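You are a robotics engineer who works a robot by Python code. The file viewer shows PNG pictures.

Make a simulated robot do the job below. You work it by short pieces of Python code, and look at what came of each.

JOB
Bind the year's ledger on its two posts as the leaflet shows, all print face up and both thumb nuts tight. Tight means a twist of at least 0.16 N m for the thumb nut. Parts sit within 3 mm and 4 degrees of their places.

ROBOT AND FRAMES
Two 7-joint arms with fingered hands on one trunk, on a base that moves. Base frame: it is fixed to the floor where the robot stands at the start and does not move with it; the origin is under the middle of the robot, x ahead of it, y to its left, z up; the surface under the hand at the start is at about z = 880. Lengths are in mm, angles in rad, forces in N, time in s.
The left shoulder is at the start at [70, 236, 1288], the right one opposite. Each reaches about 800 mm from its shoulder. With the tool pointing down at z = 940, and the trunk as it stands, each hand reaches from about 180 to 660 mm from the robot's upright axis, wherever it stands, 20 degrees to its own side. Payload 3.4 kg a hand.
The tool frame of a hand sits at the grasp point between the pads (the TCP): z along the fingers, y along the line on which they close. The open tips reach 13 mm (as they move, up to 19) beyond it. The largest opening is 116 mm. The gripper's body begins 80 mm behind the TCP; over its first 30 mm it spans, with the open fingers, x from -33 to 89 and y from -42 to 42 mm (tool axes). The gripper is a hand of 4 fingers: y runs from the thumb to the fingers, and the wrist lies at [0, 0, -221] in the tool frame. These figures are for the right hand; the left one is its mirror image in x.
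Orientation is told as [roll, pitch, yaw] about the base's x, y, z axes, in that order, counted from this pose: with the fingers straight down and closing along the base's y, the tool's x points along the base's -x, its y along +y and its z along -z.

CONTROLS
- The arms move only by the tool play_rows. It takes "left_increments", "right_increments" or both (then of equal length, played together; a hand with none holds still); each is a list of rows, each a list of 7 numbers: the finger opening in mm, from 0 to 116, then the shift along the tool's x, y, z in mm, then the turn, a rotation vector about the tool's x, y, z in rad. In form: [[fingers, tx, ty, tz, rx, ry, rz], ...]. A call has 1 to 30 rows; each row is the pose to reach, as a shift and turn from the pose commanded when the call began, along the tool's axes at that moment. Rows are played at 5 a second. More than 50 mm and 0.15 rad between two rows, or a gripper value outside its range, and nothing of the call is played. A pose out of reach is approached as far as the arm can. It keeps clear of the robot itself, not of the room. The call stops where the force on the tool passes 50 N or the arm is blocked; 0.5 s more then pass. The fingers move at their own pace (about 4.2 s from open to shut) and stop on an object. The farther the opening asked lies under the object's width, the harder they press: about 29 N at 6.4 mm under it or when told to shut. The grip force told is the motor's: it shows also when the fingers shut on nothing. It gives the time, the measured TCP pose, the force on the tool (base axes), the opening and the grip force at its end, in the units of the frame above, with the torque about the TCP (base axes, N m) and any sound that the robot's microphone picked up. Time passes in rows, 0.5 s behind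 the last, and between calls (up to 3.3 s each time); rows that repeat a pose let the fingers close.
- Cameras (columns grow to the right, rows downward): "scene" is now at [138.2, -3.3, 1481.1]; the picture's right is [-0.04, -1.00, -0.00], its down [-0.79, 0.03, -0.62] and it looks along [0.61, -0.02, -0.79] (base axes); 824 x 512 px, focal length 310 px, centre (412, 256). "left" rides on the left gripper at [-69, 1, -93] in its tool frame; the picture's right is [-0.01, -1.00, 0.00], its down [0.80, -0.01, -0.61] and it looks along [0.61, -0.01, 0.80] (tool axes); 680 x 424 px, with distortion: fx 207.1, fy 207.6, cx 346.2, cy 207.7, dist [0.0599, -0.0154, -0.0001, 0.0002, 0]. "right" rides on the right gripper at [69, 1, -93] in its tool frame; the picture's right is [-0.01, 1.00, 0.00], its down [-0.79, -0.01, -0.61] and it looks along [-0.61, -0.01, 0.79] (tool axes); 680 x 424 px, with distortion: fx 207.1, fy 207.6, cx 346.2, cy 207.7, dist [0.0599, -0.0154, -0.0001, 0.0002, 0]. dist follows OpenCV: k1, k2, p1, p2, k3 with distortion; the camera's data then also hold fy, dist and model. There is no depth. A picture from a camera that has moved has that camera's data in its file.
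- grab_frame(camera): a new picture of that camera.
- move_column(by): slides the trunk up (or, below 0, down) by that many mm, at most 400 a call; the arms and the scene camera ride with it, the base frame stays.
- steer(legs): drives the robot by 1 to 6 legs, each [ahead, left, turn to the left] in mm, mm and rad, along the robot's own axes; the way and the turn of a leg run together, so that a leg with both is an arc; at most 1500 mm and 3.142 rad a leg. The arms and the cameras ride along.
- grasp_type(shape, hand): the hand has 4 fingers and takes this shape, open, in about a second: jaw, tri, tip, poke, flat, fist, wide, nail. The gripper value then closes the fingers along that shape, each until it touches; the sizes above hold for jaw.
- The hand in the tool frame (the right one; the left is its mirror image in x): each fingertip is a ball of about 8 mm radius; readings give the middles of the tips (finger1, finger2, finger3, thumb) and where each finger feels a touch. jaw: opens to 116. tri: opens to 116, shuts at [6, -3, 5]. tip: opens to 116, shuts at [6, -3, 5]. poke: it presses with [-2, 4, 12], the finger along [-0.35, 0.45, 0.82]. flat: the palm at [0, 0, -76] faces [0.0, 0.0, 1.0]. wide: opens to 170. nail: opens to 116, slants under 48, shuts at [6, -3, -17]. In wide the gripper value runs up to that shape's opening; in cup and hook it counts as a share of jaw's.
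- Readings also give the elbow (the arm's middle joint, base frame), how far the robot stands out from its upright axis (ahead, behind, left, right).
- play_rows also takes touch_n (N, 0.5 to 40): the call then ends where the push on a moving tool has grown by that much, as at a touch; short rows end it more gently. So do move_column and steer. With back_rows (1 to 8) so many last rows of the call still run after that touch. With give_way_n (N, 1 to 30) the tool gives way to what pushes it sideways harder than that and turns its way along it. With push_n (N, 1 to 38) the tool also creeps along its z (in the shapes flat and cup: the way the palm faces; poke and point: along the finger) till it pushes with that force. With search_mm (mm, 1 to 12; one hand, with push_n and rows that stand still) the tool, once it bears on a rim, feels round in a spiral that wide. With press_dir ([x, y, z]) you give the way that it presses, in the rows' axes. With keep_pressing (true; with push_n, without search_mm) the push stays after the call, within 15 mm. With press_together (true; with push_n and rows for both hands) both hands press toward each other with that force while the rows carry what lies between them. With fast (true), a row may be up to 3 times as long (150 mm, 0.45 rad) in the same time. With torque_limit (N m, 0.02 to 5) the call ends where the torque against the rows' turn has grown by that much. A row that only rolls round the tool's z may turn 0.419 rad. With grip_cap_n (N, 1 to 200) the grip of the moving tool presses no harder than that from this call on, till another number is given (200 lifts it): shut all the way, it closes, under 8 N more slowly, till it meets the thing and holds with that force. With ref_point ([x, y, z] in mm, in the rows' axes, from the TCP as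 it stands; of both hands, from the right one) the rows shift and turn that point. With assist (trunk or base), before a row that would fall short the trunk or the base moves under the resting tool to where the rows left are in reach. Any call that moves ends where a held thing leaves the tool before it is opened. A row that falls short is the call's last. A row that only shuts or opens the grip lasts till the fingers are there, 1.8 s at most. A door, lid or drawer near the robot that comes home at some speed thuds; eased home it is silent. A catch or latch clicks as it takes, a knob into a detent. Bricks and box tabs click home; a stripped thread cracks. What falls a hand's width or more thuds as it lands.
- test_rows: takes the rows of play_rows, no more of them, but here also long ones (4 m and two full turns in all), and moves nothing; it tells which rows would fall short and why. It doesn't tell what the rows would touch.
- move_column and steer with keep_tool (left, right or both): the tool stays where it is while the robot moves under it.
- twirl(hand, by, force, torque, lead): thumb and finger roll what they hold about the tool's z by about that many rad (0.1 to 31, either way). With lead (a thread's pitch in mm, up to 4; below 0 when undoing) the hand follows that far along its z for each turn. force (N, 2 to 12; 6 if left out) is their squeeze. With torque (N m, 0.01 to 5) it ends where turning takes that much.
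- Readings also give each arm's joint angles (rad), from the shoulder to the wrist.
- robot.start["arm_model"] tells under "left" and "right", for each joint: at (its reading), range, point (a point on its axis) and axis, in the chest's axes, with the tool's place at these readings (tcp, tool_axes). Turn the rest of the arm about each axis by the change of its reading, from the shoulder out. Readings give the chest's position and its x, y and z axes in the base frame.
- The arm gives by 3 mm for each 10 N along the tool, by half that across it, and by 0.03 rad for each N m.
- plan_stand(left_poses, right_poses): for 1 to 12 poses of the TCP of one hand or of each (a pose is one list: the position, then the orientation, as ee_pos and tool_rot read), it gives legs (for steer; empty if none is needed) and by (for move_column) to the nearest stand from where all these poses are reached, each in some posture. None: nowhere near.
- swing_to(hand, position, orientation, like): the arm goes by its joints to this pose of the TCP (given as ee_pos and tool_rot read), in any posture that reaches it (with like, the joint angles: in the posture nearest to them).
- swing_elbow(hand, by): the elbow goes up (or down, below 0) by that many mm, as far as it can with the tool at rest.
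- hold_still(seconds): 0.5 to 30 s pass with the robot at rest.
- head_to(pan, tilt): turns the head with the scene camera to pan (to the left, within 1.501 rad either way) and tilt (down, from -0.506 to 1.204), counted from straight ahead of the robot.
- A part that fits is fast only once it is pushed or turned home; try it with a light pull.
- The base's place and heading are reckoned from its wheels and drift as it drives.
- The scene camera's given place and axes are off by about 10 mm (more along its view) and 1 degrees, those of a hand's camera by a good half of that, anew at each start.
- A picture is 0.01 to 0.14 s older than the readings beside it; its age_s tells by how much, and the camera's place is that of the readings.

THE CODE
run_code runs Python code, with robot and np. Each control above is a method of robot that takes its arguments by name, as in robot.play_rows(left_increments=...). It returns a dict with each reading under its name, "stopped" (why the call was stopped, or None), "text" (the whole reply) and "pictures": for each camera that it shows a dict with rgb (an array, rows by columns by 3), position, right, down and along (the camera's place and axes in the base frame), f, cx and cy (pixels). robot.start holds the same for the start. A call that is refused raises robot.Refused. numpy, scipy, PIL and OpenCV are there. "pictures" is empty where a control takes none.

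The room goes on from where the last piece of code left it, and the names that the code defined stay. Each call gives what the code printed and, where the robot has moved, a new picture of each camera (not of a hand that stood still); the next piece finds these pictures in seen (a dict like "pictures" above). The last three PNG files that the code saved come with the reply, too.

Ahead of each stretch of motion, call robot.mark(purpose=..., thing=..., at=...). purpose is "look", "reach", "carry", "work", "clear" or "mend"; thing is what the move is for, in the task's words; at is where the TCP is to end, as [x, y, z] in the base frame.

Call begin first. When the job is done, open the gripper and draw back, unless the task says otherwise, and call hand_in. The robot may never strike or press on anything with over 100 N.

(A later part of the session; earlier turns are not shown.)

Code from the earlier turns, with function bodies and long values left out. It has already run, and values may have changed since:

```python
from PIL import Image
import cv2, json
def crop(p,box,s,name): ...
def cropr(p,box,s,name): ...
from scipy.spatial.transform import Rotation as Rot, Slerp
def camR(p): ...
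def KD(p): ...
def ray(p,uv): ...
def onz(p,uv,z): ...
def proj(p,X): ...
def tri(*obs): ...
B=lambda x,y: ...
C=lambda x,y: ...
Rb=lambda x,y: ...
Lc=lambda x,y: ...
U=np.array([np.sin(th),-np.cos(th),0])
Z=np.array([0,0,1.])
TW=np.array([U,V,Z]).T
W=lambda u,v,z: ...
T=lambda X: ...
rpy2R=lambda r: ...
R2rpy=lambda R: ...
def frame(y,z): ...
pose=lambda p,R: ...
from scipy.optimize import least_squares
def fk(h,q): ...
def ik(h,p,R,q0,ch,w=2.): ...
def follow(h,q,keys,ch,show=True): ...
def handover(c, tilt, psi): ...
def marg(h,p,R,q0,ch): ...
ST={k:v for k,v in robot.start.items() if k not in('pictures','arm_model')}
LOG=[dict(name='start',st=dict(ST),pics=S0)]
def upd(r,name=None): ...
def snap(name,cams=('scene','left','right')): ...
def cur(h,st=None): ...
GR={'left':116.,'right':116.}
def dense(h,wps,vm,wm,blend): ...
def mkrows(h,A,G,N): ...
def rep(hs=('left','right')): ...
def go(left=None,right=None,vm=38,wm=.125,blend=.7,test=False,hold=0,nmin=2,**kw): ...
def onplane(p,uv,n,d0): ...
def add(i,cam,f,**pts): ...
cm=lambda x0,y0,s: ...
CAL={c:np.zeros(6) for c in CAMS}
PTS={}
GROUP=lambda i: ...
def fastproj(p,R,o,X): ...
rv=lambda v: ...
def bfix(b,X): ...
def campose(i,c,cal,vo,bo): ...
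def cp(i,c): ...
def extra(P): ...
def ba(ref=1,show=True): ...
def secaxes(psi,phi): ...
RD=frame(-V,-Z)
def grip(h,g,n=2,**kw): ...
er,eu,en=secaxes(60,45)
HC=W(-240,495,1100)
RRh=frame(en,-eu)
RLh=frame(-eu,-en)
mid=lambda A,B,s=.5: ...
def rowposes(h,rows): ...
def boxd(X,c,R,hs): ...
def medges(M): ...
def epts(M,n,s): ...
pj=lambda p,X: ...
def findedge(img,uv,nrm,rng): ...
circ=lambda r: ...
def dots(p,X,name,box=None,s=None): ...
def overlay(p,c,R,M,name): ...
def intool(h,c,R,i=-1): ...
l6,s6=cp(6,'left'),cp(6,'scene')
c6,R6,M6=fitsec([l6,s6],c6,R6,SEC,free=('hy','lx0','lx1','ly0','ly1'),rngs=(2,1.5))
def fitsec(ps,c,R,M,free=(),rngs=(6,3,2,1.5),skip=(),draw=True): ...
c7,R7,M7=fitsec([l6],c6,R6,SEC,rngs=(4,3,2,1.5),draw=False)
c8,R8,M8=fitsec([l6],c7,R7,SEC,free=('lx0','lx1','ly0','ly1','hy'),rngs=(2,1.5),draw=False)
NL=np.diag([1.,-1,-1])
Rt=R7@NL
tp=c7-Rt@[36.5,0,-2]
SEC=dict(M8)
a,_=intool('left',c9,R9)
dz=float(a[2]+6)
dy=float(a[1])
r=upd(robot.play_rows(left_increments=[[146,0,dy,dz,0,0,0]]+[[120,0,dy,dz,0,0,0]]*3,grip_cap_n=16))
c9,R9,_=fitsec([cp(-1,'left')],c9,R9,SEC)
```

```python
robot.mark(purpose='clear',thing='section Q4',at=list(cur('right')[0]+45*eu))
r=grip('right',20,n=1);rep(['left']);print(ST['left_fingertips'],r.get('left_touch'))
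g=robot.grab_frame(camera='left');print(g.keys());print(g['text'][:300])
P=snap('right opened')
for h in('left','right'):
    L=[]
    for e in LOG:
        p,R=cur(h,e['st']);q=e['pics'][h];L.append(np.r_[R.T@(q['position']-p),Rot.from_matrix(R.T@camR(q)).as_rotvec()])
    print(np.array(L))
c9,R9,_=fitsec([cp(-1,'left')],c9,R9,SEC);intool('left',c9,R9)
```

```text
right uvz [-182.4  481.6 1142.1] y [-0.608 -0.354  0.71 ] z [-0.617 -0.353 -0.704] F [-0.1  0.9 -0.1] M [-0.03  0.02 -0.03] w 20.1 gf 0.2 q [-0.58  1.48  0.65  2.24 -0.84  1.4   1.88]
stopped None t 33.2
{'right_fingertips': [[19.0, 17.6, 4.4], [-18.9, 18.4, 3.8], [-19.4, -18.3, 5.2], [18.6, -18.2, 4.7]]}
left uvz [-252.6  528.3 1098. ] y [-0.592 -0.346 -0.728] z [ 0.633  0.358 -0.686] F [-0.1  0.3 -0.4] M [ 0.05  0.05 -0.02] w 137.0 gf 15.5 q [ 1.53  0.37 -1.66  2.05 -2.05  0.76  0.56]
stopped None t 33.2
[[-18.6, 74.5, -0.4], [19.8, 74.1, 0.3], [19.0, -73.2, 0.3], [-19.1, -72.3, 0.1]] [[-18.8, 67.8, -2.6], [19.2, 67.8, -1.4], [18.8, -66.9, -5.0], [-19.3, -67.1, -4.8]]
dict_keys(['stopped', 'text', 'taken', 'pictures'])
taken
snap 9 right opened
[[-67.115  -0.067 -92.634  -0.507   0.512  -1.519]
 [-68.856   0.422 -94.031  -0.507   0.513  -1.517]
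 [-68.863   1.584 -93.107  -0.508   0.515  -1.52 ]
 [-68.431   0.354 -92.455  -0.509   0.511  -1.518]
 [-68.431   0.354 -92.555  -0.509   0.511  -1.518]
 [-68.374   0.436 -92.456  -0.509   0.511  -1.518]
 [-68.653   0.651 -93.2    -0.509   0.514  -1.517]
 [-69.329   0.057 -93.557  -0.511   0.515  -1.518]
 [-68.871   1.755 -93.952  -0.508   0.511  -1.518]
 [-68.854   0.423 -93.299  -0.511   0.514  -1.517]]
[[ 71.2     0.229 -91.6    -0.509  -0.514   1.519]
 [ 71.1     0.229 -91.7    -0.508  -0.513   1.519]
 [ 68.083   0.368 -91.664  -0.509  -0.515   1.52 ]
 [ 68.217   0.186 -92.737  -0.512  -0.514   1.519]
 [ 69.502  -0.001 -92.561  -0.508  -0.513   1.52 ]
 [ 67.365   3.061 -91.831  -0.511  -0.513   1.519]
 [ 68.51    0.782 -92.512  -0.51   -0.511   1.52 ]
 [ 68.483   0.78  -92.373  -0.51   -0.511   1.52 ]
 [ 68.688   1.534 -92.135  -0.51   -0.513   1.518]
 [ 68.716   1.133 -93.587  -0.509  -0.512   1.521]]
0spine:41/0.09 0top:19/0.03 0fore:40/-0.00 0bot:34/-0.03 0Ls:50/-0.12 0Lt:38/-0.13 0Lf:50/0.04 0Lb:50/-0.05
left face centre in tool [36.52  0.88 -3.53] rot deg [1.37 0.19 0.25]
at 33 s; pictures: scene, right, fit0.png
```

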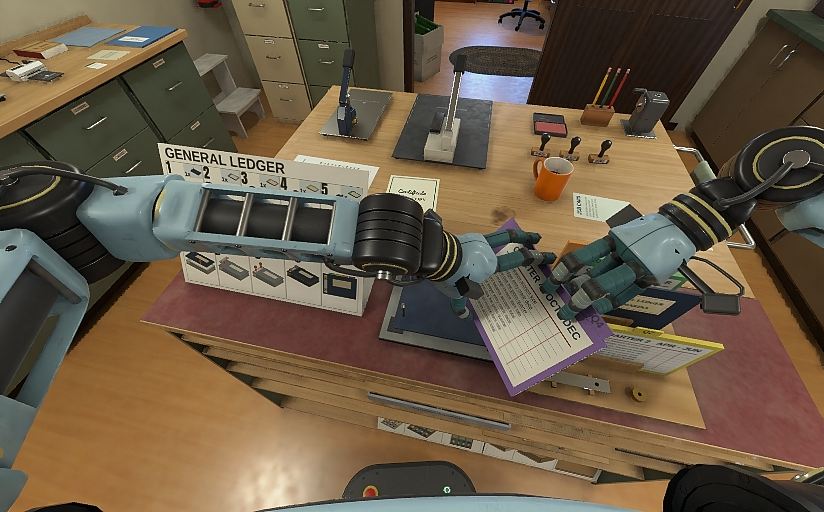

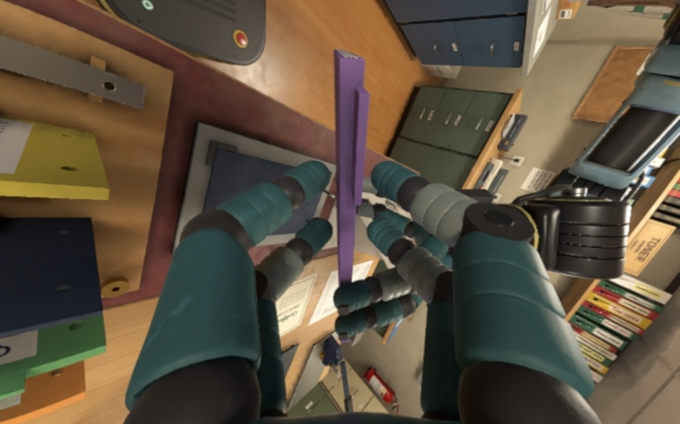

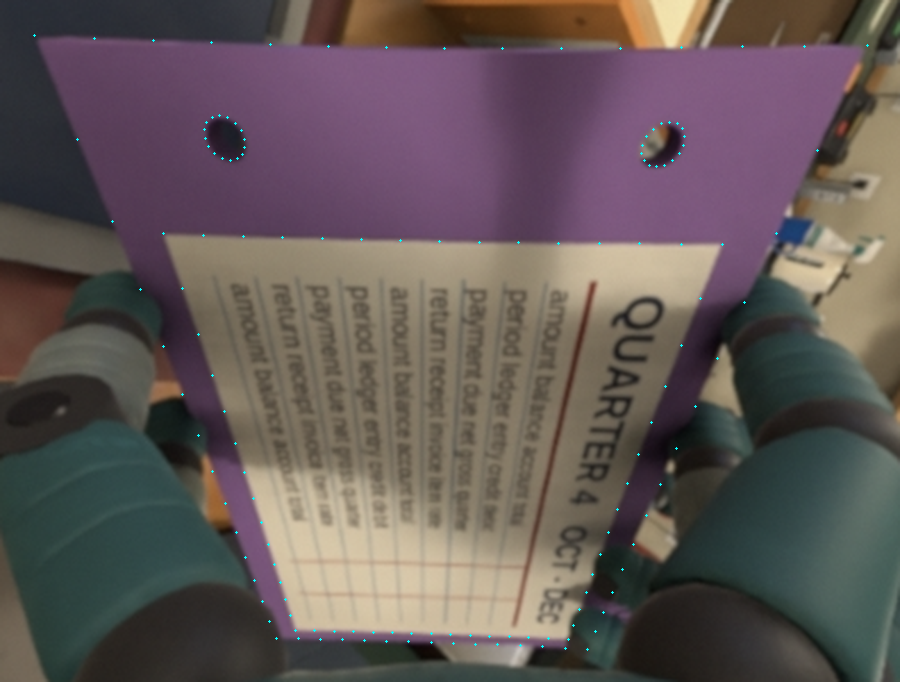

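```python
CIT={'left':(np.array([-68.7,.7,-93.1]),rv([-.509,.513,-1.518])),'right':(np.array([68.7,.7,-92.7]),rv([-.510,-.513,1.519]))}
def ctool(h,i=-1):
    q=LOG[i]['pics'][h];R=camR(q)@CIT[h][1].T;return q['position']-R@CIT[h][0],R
def tcam(h,i=-1):
    "hand picture with its calibrated camera given in the tool frame"
    p=dict(LOG[i]['pics'][h]);o,R=CIT[h];d=CAL[h];R2=R@rv(d[3:]);p.update(position=o+R@d[:3],right=R2[:,0],down=R2[:,1],along=R2[:,2]);return p
def fitL(c,R,M=None,i=-1,**kw):
    c,R,_=fitsec([tcam('left',i)],np.array(c,float),R,M or SEC,**kw);print('in left tool',c.round(2),np.degrees(Rot.from_matrix(R@NL).as_rotvec()).round(2));return c,R
cS,RS=fitL([36.5,.9,-3.5],NL,draw=False)
POST=(PTS['p1t']+PTS['p2t'])/2;d=PTS['p2t']-PTS['p1t'];d[2]=0;d/=np.linalg.norm(d);RB=np.array([np.cross(d,Z),d,Z]).T
def toolfor(cS,RS,hole,RBx=None,hx=-91):
    "tool pose that puts the middle of the holes (on the print face) at 'hole'"
    Rt=(RB if RBx is None else RBx)@RS.T;return hole-Rt@(cS+RS@[hx,0,0]),Rt
tp,Rt=toolfor(cS,RS,POST+24*U+16*Z)
pl0,pr0=cur('left')[0],cur('right')[0]
wl=[(pl0-20*eu,None,120,.25),(tp+30*Z,Rt,120),(tp,Rt,120,.4)]
wr=[(pr0+35*eu,None,20,.4),(W(34.7,700.5,1075),RD,20)]
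robot.mark(purpose='carry',thing='section Q4',at=list(tp))
go(left=wl,right=wr,test=True,vm=30,wm=.1)
r=go(left=wl,right=wr,vm=30,wm=.1);print(ST['left_fingertips'],r.get('left_touch'))
P=snap('purple beside posts')
cS,RS=fitL(cS,RS,draw=False)
crop(P['left'],(160,0,560,170),3.5,'a.png')
```

```text
0spine:41/0.09 0top:19/0.03 0fore:40/-0.00 0bot:34/-0.03 0Ls:50/-0.12 0Lt:38/-0.13 0Lf:50/0.04 0Lb:50/-0.05
in left tool [36.5   1.04 -3.13] [1.39 0.07 0.2 ]
21 rows; every row is in reach
left fingertips at the last pose, as now bent (base frame): [[579.0, 209.0, 960.0], [570.0, 173.0, 960.0], [712.0, 136.0, 957.0], [722.0, 172.0, 957.0]]
right fingertips at the last pose, as now bent (base frame): [[647.0, -221.0, 1071.0], [657.0, -184.0, 1071.0], [692.0, -193.0, 1070.0], [682.0, -230.0, 1071.0]]
left uvz [-326.8  582.7  957.5] y [-0.006 -1.     0.019] z [ 0.003 -0.019 -1.   ] F [0.1 0.3 0. ] M [-0.05  0.07  0.02] w 136.4 gf 16.1 q [ 1.42 -0.08 -1.73  1.19 -1.64  1.38  1.03]
right uvz [  35.1  700.3 1075.8] y [-0.    -1.     0.002] z [ 0.002 -0.002 -1.   ] F [0.2 0.6 1.1] M [-0.01  0.02 -0.04] w 19.6 gf 0.1 q [-0.76  1.93  0.57  1.52 -1.3   1.37  0.4 ]
stopped None t 38.4
[[-18.8, 75.0, -0.2], [18.7, 74.8, -0.8], [19.0, -73.2, 0.3], [-19.1, -72.3, 0.1]] [[-19.3, 69.4, -2.0], [18.7, 68.9, -2.5], [18.9, -66.1, -4.9], [-19.2, -65.5, -5.1]]
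snap 10 purple beside posts
0spine:46/0.20 0top:32/0.00 0fore:46/0.09 0bot:28/-0.26 0Ls:50/-0.18 0Lt:50/-0.06 0Lf:50/-0.04 0Lb:50/0.00
in left tool [36.47  1.51 -2.82] [ 1.35 -0.18  0.1 ]
at 38 s; pictures: scene, right, left, a.png
```

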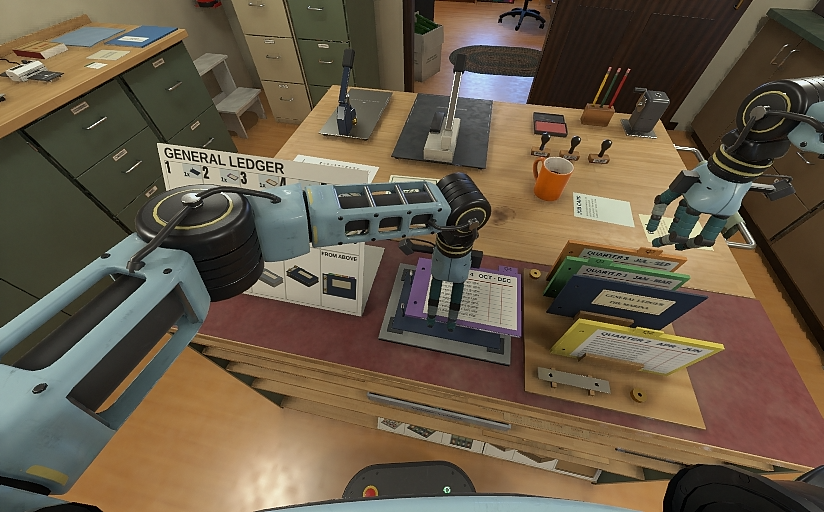

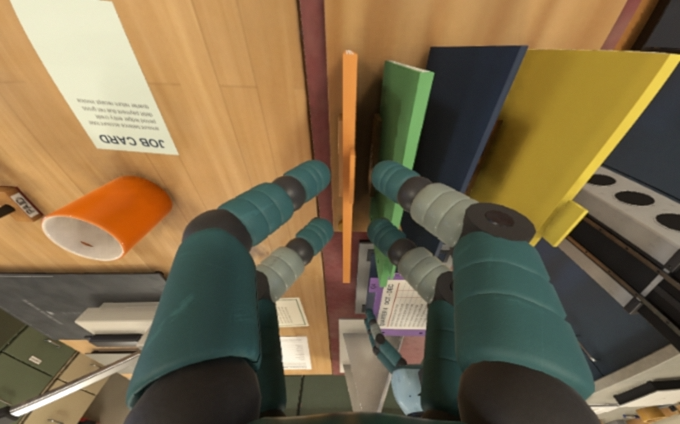

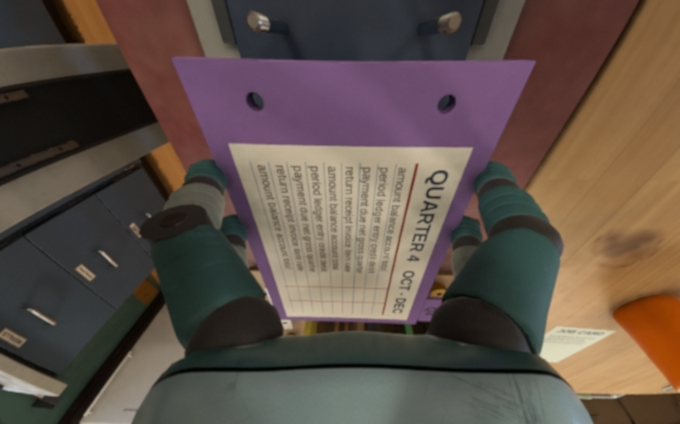

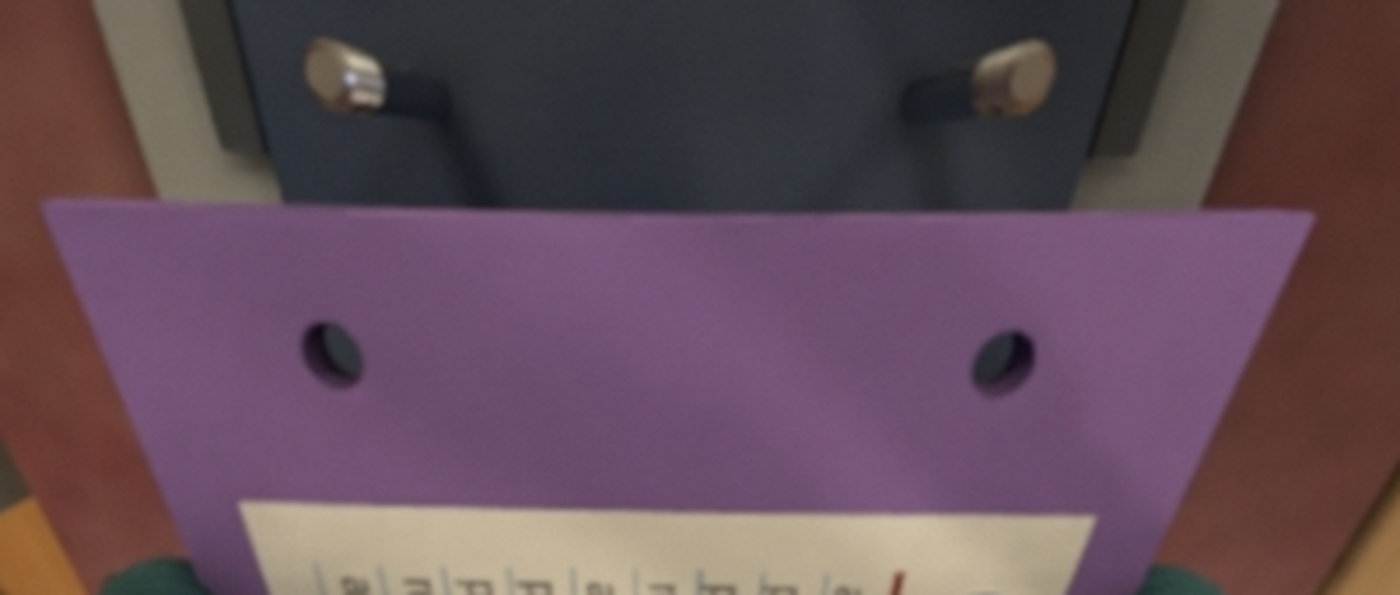

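```python
def fitcirc(p,X,R,r,rngs=(3,2,1.5),ang=None,freer=True):
    img=p['rgb'].astype(float);a=np.linspace(0,2*np.pi,48,endpoint=False) if ang is None else np.radians(np.linspace(*ang,36));X=np.array(X,float)
    D=lambda a:np.c_[np.cos(a),np.sin(a),0*a]@R.T
    for rng in rngs:
        uv=pj(p,X+r*D(a));t=pj(p,X+r*D(a+.01))-uv;nr=np.c_[-t[:,1],t[:,0]]/np.linalg.norm(t,axis=1)[:,None];q,ok=findedge(img,uv,nr,rng)
        s=least_squares(lambda x:np.r_[((pj(p,X+R[:,:2]@x[:2]+(r+x[2])*D(a))-q)*nr).sum(1)[ok],x[2]*(.1 if freer else 100)],np.zeros(3),loss='cauchy',f_scale=.4)
        X=X+R[:,:2]@s.x[:2];r+=s.x[2]
    return X,r,int((abs(s.fun)<.4).sum())
def posts_from(p,uv1,uv2,up):
    a=onplane(p,uv1,up,p['position']@up-100);b=onplane(p,uv2,up,p['position']@up-100);k=80/np.linalg.norm(a-b)
    return [p['position']+(x-p['position'])*k for x in(a,b)]
lt=tcam('left');pt,Rt=ctool('left');f=cm(160,0,3.5)
Hs=[fitcirc(lt,cS+RS@[-91,y,0],RS,3.6) for y in(-40,40)]
for X,r_,n in Hs:print('hole',(X-cS)@RS,r_,n)
up=Rt.T@Z;Ps=posts_from(lt,f(326,71),f(1034,73),up)
for X in Ps:print('post in sec',(X-cS)@RS,'world',T(pt+Rt@X))
for X in posts_from(lt,f(434,102),f(916,104),up):print('base',T(pt+Rt@X))
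Rp=Rt.T@TW
for k,X in enumerate(Ps):dots(lt,np.concatenate([X+circ(2.2)@Rp.T,X-up+circ(3)@Rp.T,X-49*up+circ(3)@Rp.T]),f'p{k}.png',s=14)
```

```text
hole [-90.733 -39.718   0.   ] 3.467666386901542 48
hole [-90.746  39.767  -0.   ] 3.4322637669150393 49
post in sec [-116.418  -39.381  -16.48 ] world [-406.975  541.438  944.016]
post in sec [-116.603   40.618  -16.632] world [-406.553  621.437  944.016]
base [-406.355  541.008  894.828]
base [-405.898  621.007  894.828]
at 38 s; pictures: p0.png, p1.png
```

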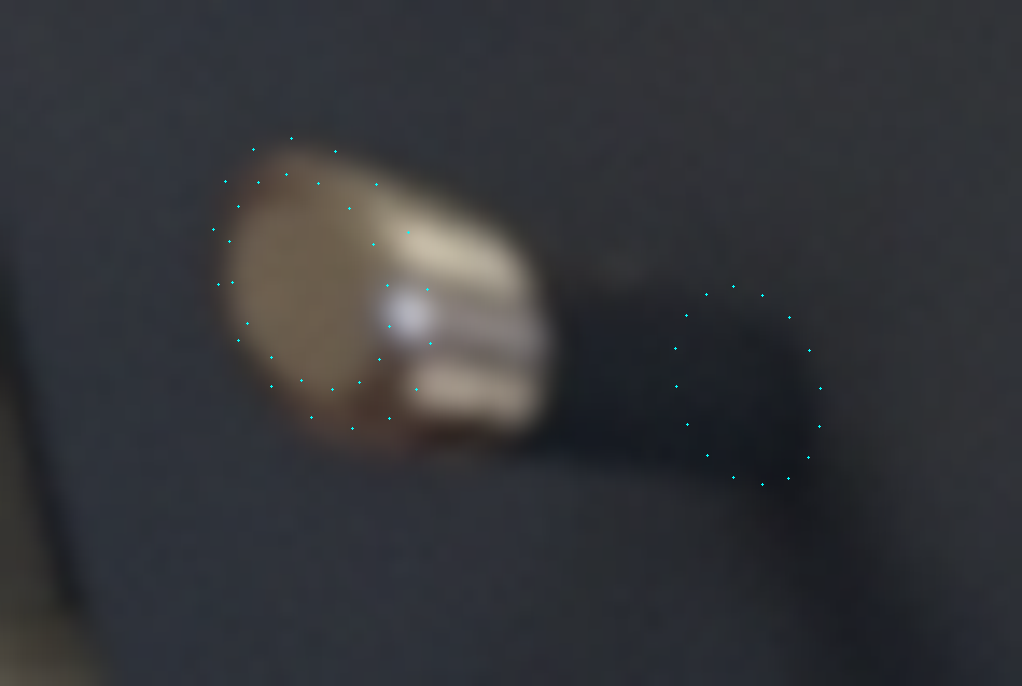

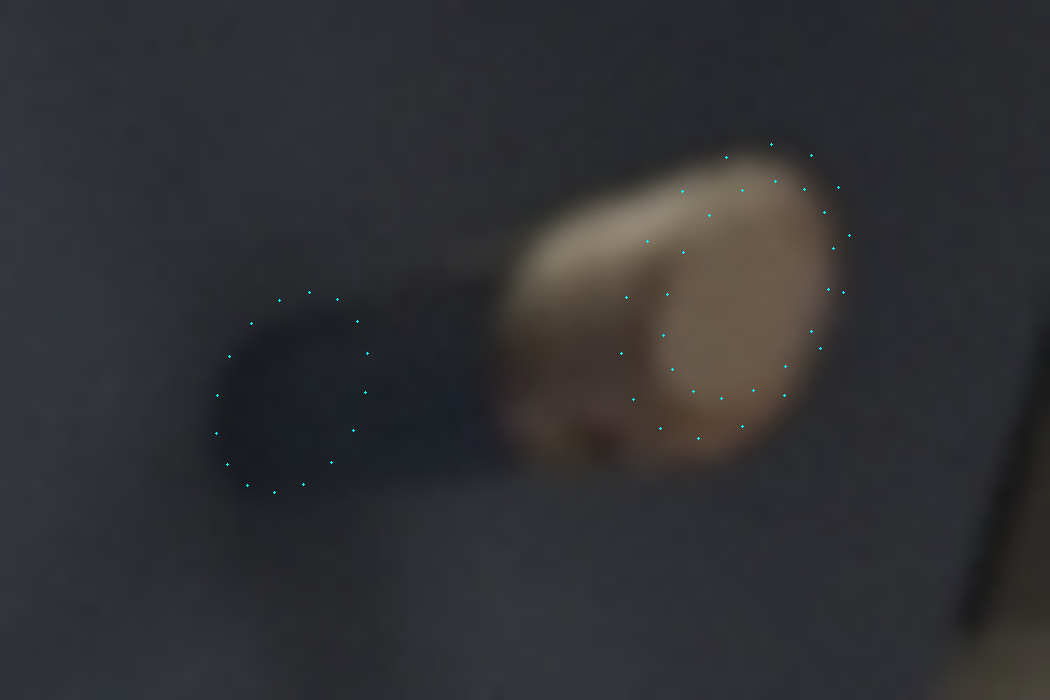

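```python
SEC['hx']=-90.75
def rel(h,d,rot=(0,0,0),g=None,k=1.,about=None):
    p,R=cur(h);Q=rv(TW@np.array(rot,float));q=p if about is None else about+Q@(p-about);return (q+TW@np.array(d,float),Q@R,g,k)
def align(Ps,cS,RS,gap,hx=None,level=True):
    "waypoint: holes over the post tips (given in the tool frame), print face 'gap' above the tips"
    hx=SEC['hx'] if hx is None else hx;p,R=cur('left');a,b=[p+R@x for x in Ps];d=b-a;d[2]=0;d/=np.linalg.norm(d)
    tp,Rt=toolfor(cS,RS,(a+b)/2+gap*Z,np.array([np.cross(d,Z),d,Z]).T,hx)
    print('shift',T(tp-p).round(2),'turn deg',np.degrees(T(Rot.from_matrix(Rt@R.T).as_rotvec())).round(2));return tp,Rt
Ps=posts_from(lt,f(326,74),f(1032,76),up)
tp,Rt=align(Ps,cS,RS,10.5)
robot.mark(purpose='carry',thing='section Q4',at=list(tp))
r=go(left=[(tp,Rt,120)],vm=8,touch_n=2.5)
P=snap('purple over posts');cS,RS=fitL(cS,RS,draw=False)
def holeview(cS,RS,gap,t=8,hx=None):
    hx=SEC['hx'] if hx is None else hx;lt=tcam('left');ims=[]
    for y in(-40,40):
        X=cS+np.concatenate([circ(3.5)+[hx,y,0],circ(2.1)+[hx,y,-gap]])@RS.T;u,v=pj(lt,X[:16]).mean(0).round().astype(int)
        dots(lt,X,'tmp.png',box=(u-20,v-20,u+20,v+20),s=15);ims.append(np.array(Image.open('tmp.png')))
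    import os;os.remove('tmp.png');Image.fromarray(np.hstack(ims)).save('holes.png')
holeview(cS,RS,10.5)
```

```text
shift [-25.52   0.89  -6.14] turn deg [-0.26 -0.01  0.14]
left uvz [-353.1  583.9  952.7] y [ 0.    -1.     0.029] z [ 0.004 -0.029 -1.   ] F [0.4 0.  0.8] M [-0.04  0.09  0.03] w 136.9 gf 16.7 q [ 1.41 -0.   -1.74  1.24 -1.64  1.37  1.01]
stopped None t 40.2
snap 11 purple over posts
0spine:45/0.16 0top:32/0.01 0fore:47/0.07 0bot:29/-0.19 0Ls:48/-0.25 0Lt:50/-0.06 0Lf:50/-0.04 0Lb:50/0.01
in left tool [36.43  2.31 -2.85] [ 1.02 -0.3   0.1 ]
at 40 s; pictures: scene, left, holes.png
```

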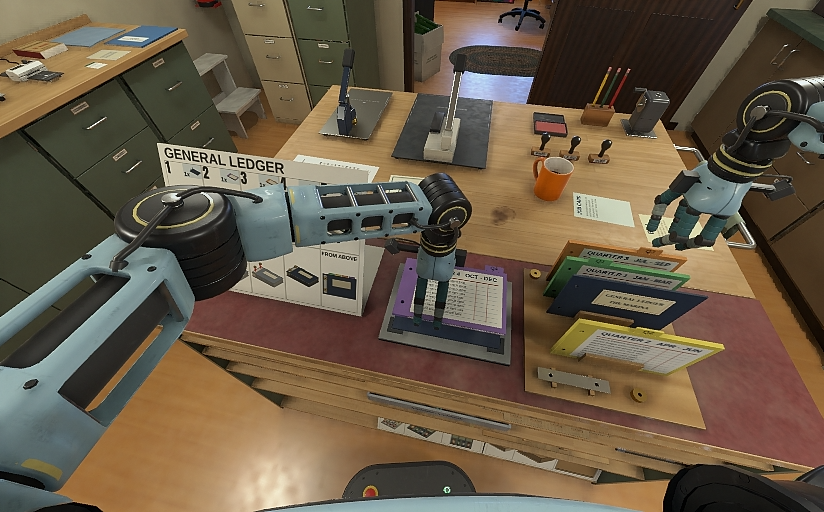

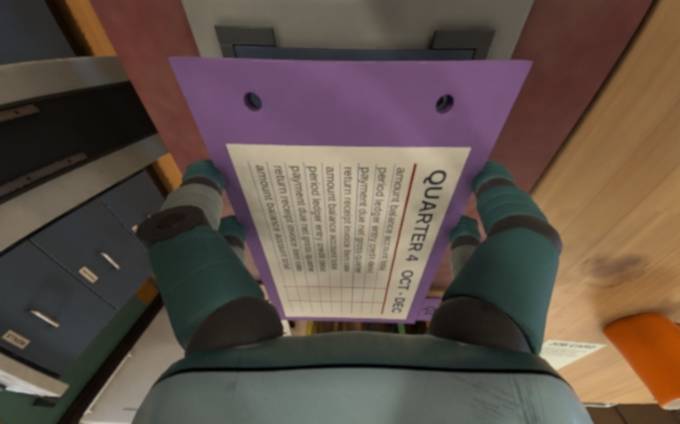

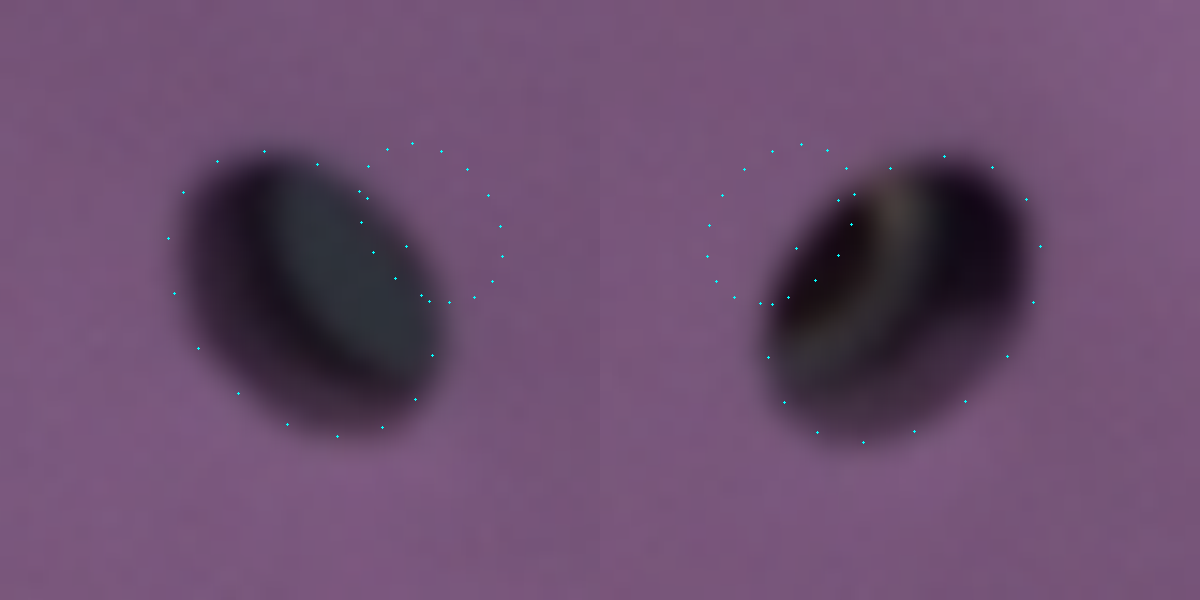

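```python
def ortho(p,z,u0,u1,v0,v1,s=5):
    uu,vv=np.meshgrid(np.arange(u0,u1,1/s)+.5/s,np.arange(v1,v0,-1/s)-.5/s);X=np.stack([uu,vv,0*uu+z],-1).reshape(-1,3)@TW.T
    q=(pj(p,X)-.5).astype(np.float32).reshape(*uu.shape,2);return cv2.remap(p['rgb'],q[...,0],q[...,1],cv2.INTER_CUBIC)
def edgepos(p,a,b,rng=4,n=20):
    "measured table coordinates of an edge near the segment a-b (u,v,z)"
    a,b=np.array(a,float),np.array(b,float);s=np.linspace(0,1,n)[:,None];X=(a+s*(b-a))@TW.T;uv=pj(p,X);t=pj(p,X+TW@(b-a)*.001)-uv
    nr=np.c_[-t[:,1],t[:,0]]/np.linalg.norm(t,axis=1)[:,None];q,ok=findedge(p['rgb'].astype(float),uv,nr,rng)
    Y=np.array([T(onz(p,x,a[2])) for x in q[ok]]);k=int(abs(b-a)[0]>abs(b-a)[1]);return round(float(np.median(Y[:,k])),2) if len(Y) else None
Image.fromarray(np.hstack([ortho(cp(i,'left'),895,-455,-375,475,690,4.5) for i in(10,11)])).save('a.png')
for i,(ua,ub) in[(10,(-418,-402)),(11,(-428,-422))]:
    p=cp(i,'left');print(i,[edgepos(p,(ua,v,z),(ub,v,z),3) for v,z in[(487.3,890.5),(502,895),(661,895),(676,890.5)]])
p=cp(11,'left');print([edgepos(p,(-430,a,895),(-430,b,895)) for a,b in[(505,528),(635,658)]],[edgepos(p,(-421,a,895),(-421,b,895)) for a,b in[(540,570),(590,620)]])
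pt,Rt=ctool('left')
for y in(-40,40):print(T(pt+Rt@(cS+RS@[-90.75,y,-8])))
```

```text
10 [487.09, 503.13, 659.34, 675.37]
11 [486.91, 503.07, 659.61, 675.99]
[None, -431.56] [-419.37, -419.46]
[-407.994  540.367  947.523]
[-408.048  620.361  946.543]
at 40 s; pictures: a.png
```

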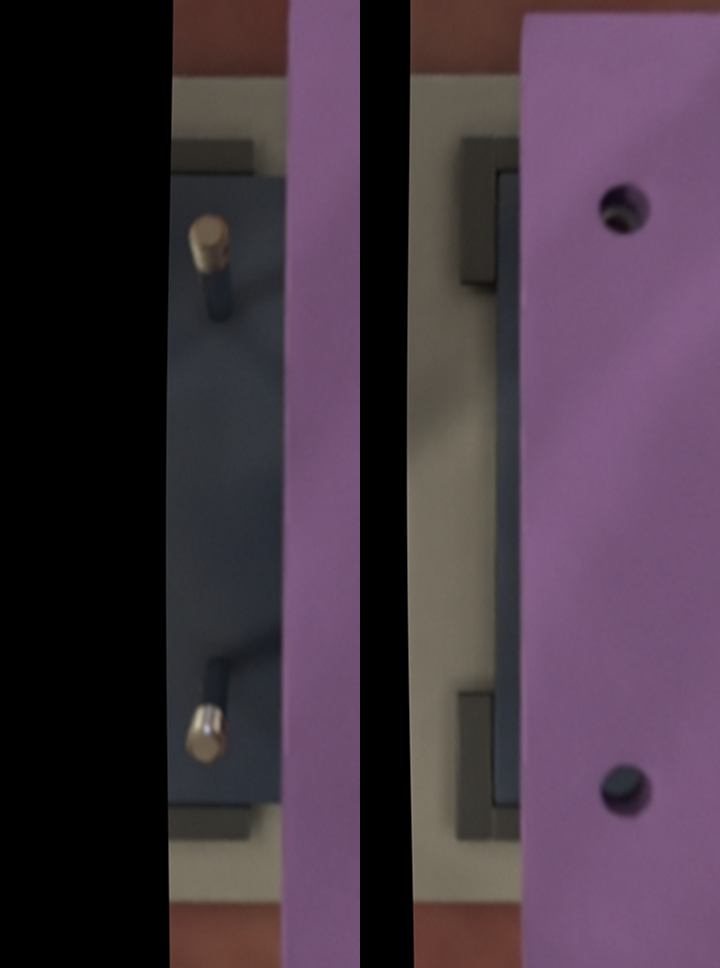

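```python
w=[rel('left',(.2,1.3,-.5),(0,0,-.004),k=.15),rel('left',(.2,1.3,-10),(0,0,-.004),k=.6),rel('left',(.2,1.3,-49),(0,0,-.004))]
robot.mark(purpose='carry',thing='section Q4',at=list(w[-1][0]))
r=go(left=w,vm=4,touch_n=3.5,blend=.4);print(ST['left_fingertips'],r.get('left_touch'))
P=snap('purple down');cS,RS=fitL(cS,RS,draw=False)
```

```text
left uvz [-351.7  591.8  939.7] y [ 0.005 -1.     0.026] z [ 0.    -0.026 -1.   ] F [ 3.7 19.2 10.7] M [-0.29  0.08  0.  ] w 100.5 gf 11.6 q [ 1.39 -0.03 -1.75  1.19 -1.66  1.35  0.99]
stopped stopped in row 12 (left hand): the force on the tool changed by as much as was asked; the commanded pose now lies on the row's line, as far along as the tool got t 43.2
[[-19.3, 53.0, 5.6], [18.9, 38.1, 8.3], [19.0, -59.9, 3.4], [-19.0, -60.9, 4.5]] [[-23.1, 57.7, 13.6], [14.0, 42.5, 16.0], [18.8, -55.0, 4.7], [-17.4, -54.8, 2.9]]
snap 12 purple down
0spine:45/-0.00 0top:3/-0.37 0fore:4/-0.48 0bot:15/-0.09 0Ls:5/0.68 0Lt:4/0.94 0Lf:6/-0.52 0Lb:6/0.98
in left tool [35.88  2.58 -1.66] [ 0.09 -0.44  1.13]
at 43 s; pictures: scene, left
```

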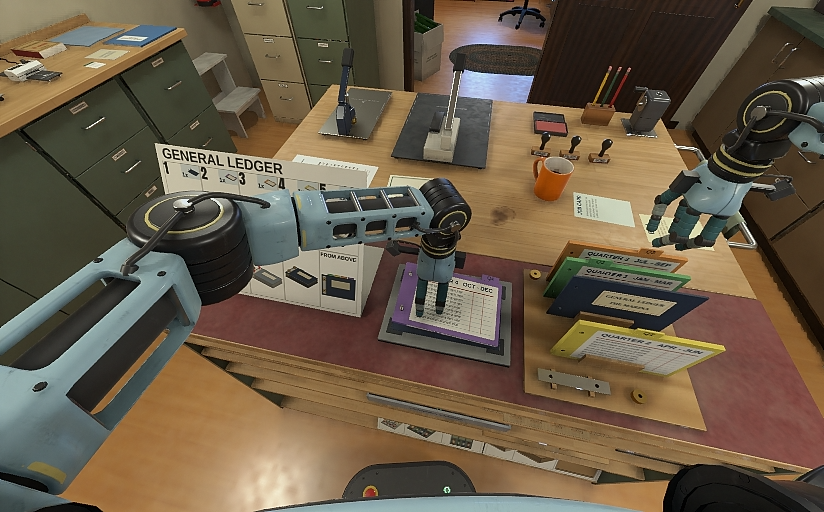

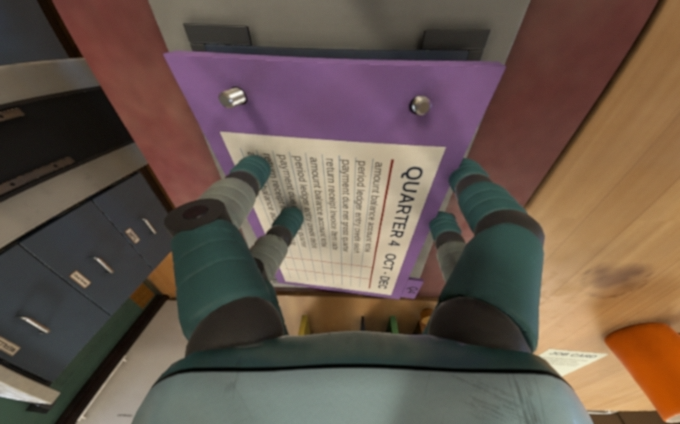

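```python
w=[rel('left',(0,0,5),g=156)]
robot.mark(purpose='mend',thing='section Q4',at=list(w[-1][0]))
r=go(left=w,vm=4,hold=8);print(ST['left_fingertips'],r.get('left_touch'))
P=snap('purple released')
crop(P['scene'],(370,240,530,375),7,'b.png');crop(P['right'],(340,230,460,370),7,'c.png')
```

```text
left uvz [-352.4  584.8  939.9] y [-0.007 -1.     0.029] z [ 0.001 -0.029 -1.   ] F [-0.3  0.3 -0.1] M [ 0.02 -0.03  0.04] w 154.9 gf 0.1 q [ 1.39 -0.02 -1.75  1.21 -1.66  1.35  0.99]
stopped None t 47.5
[[-19.5, 86.5, -8.7], [18.1, 86.2, -8.0], [18.7, -86.4, -8.3], [-17.9, -85.3, -7.0]] None
snap 13 purple released
at 48 s; pictures: scene, left, b.png, c.png
```

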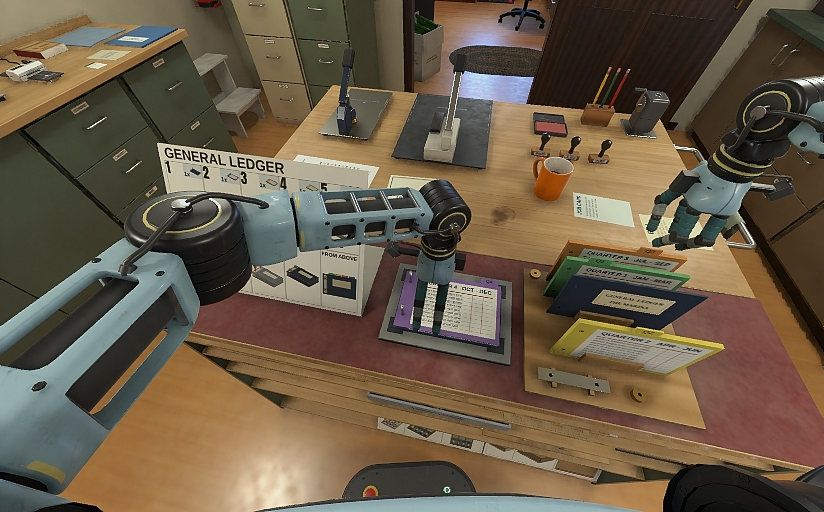

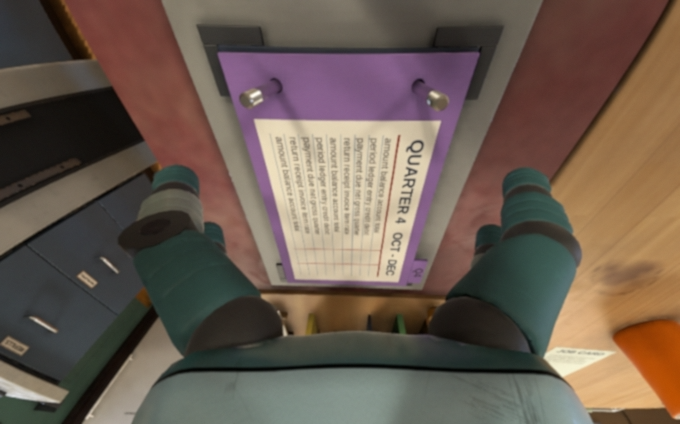

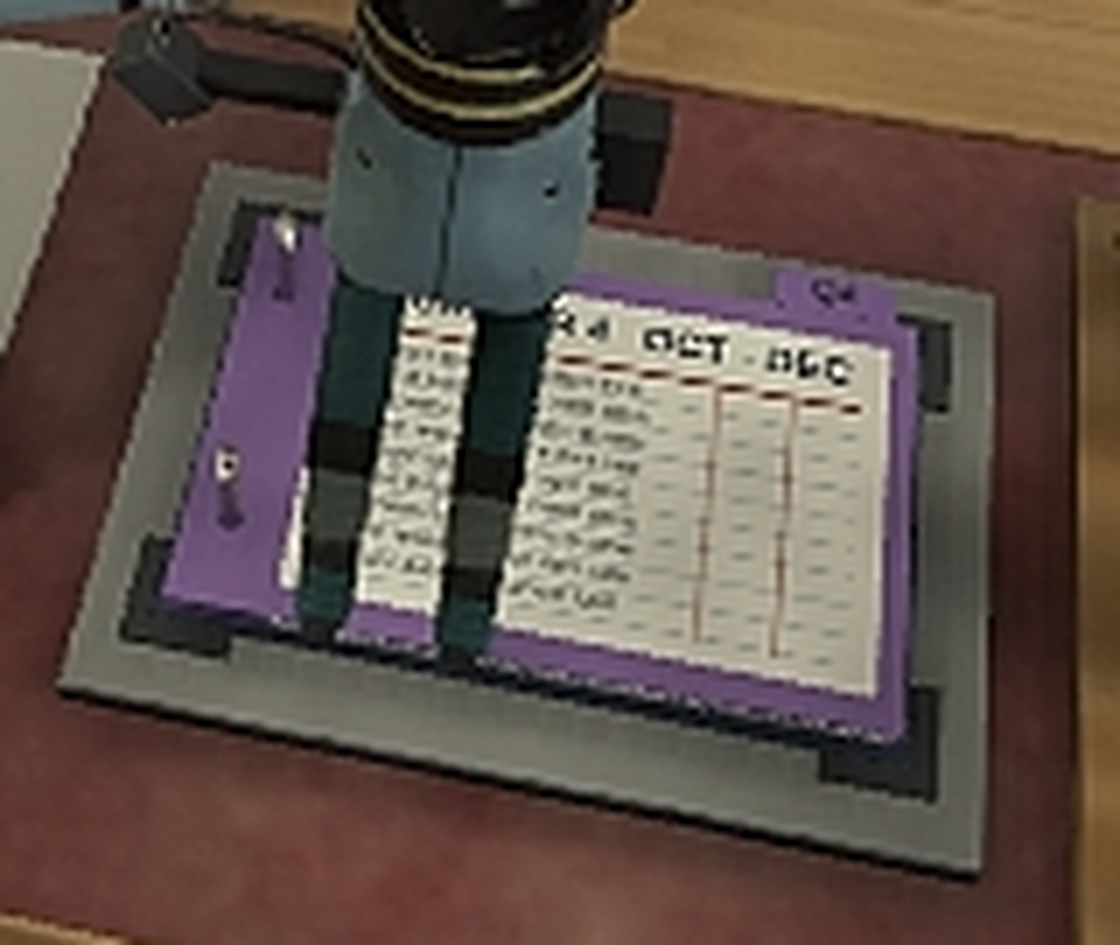

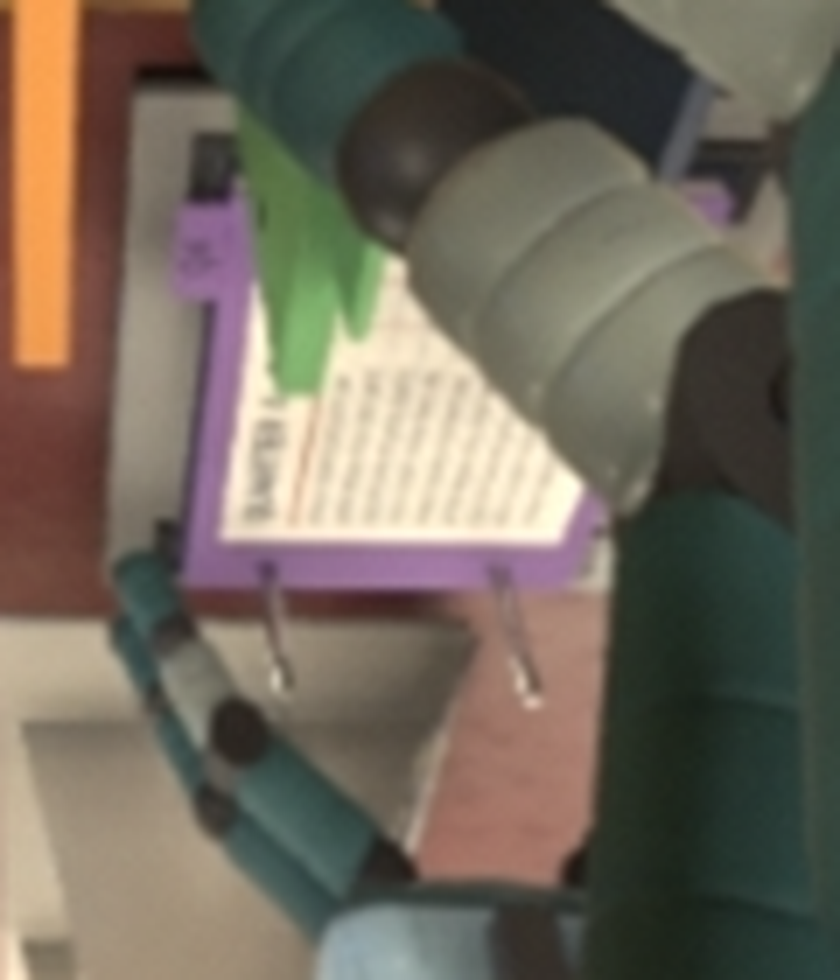

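```python
print([k for k in r if 'sound' in k or 'heard' in k],r['text'][-200:])
def seat(z,M=None,i=-1,hx=None):
    c,R,_=fitsec([cp(i,'left')],POST*[1,1,0]+z*Z+(91 if hx is None else -hx)*RB[:,0],RB,M or SEC);print('seat',T(c).round(1),'rot deg',np.degrees(Rot.from_matrix(RB.T@R).as_rotvec()).round(2));return c,R
seat(903)
p=cp(-1,'right')
print('orange v',[edgepos(p,(a,v,1023),(b,v,1023)) for a,b in[(-105,-70),(60,95)] for v in(696.5,704.5)],'u',[edgepos(p,(u,699,1023),(u,702,1023),5) for u in(-110,99)])
print('green v',[edgepos(p,(a,v,1023),(b,v,1023)) for a,b in[(50,88)] for v in(653.5,661.5)],'u',[edgepos(p,(u,656,1023),(u,659,1023),5) for u in(91.5,)])
```

```text
[] 02]
stands out: [553.0, 263.0, 289.0, 568.0]
chest position: [205.9, 262.1, 1288.3]
chest axes: [[1.0, 0.0022, -0.0028], [-0.0022, 1.0, 0.0019], [0.0028, -0.0019, 1.0]]
head pan, tilt: [-0.037, 0.906]
0spine:50/0.04 0top:41/0.04 0fore:0/1.54 0bot:45/0.03 0Ls:50/-0.04 0Lt:50/-0.00 0Lf:50/-0.04 0Lb:50/0.03
seat [-316.9  581.5  903.2] rot deg [0.11 0.1  0.22]
orange v [696.26, 704.77, 695.97, 704.17] u [-109.67, None]
green v [652.93, 660.95] u [93.28]
at 48 s; pictures: fit0.png
```

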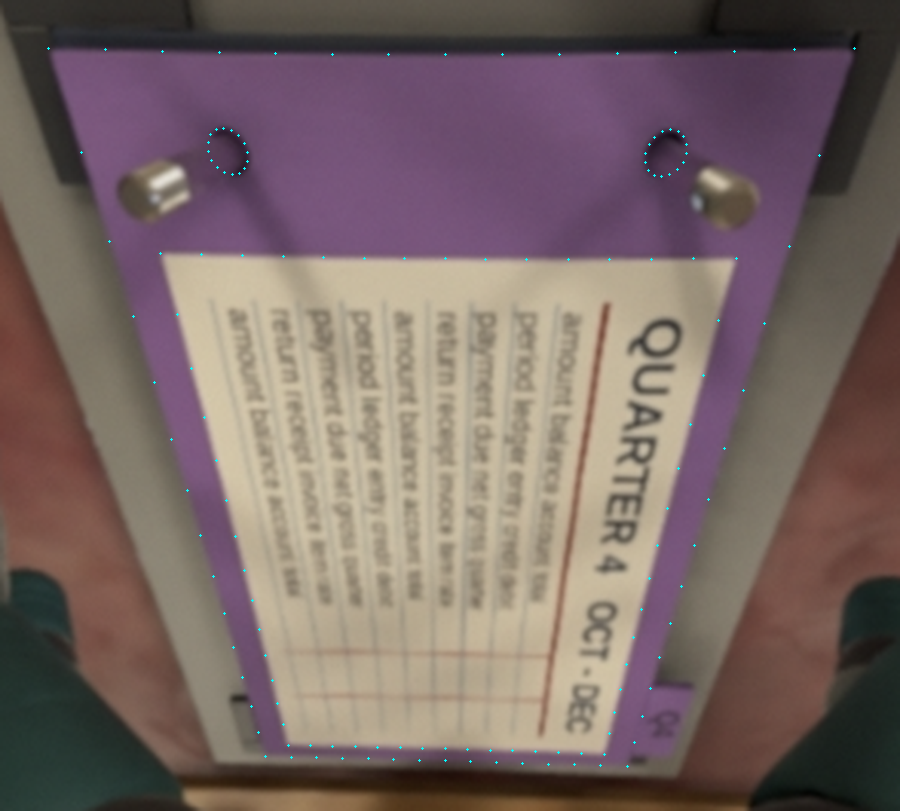

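```python
RLh2=RLh@rv([np.radians(2.8),0,0])
def fetch(name,u0,v,xr,xl,ztop=1023,half=67,halfx=105):
    tp=W(u0+halfx+xr,v,ztop-8);pl=HC+xl*er+45*en
    robot.mark(purpose='reach',thing=name,at=list(tp))
    go(left=[rel('left',(5,0,45),g=156),(pl,RLh2,156)],right=[(tp+30*Z,RD,20),(tp,RD,20,.6)],vm=30,wm=.11)
    r=grip('right',0)
    assert 1<ST['right_width']<8 or half>67,'no grip'
    pr=HC+xr*er+(half-8)*eu;top=tp*[1,1,0]+1178*Z;via=(top+pr)/2;via[2]=1188
    robot.mark(purpose='carry',thing=name,at=list(pr))
    wr=[(tp+45*Z,RD,0,.45),(top+10*Z,RD,0),(via,mid(RD,RRh),0),(pr,RRh,0)]
    go(right=wr,vm=32,wm=.11,test=True);return wr
wr=fetch('section Q3',-110,700.3,40,-36)
```

```text
left uvz [-287.1  511.6 1130.3] y [-0.577 -0.336 -0.745] z [ 0.641  0.378 -0.667] F [-0.1 -0.   0.7] M [0.05 0.01 0.01] w 154.9 gf 0.1 q [ 1.53  0.53 -1.57  2.21 -2.01  0.82  0.54]
right uvz [  35.7  700.6 1015.3] y [-0.    -1.     0.002] z [ 0.002 -0.002 -1.   ] F [0.5 1.8 0.5] M [0.   0.03 0.02] w 19.6 gf 0.1 q [-0.91  1.96  0.54  1.49 -1.29  1.2   0.39]
stopped None t 52.2
right uvz [  36.1  699.5 1013.6] y [-0.    -1.     0.002] z [ 0.003 -0.002 -1.   ] F [-0.4 -0.2 -0.3] M [ 0.   -0.04  0.  ] w 2.8 gf 29.3 q [-0.91  1.96  0.54  1.49 -1.29  1.2   0.39]
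stopped None t 53.6
{'right_fingertips': [[20.1, 9.8, 3.8], [-19.0, 10.3, 4.6], [-19.0, -7.8, 3.9], [19.8, -7.7, 4.3]], 'right_touch': [[19.3, 5.9, 3.6], [-19.4, 5.9, 4.1], [-19.5, -2.1, 4.2], [19.4, -1.6, 4.0]]}
22 rows; every row is in reach
right fingertips at the last pose, as now bent (base frame): [[491.0, 62.0, 1147.0], [528.0, 73.0, 1147.0], [531.0, 61.0, 1135.0], [495.0, 51.0, 1135.0]]
at 54 s; pictures: scene, right, left
```

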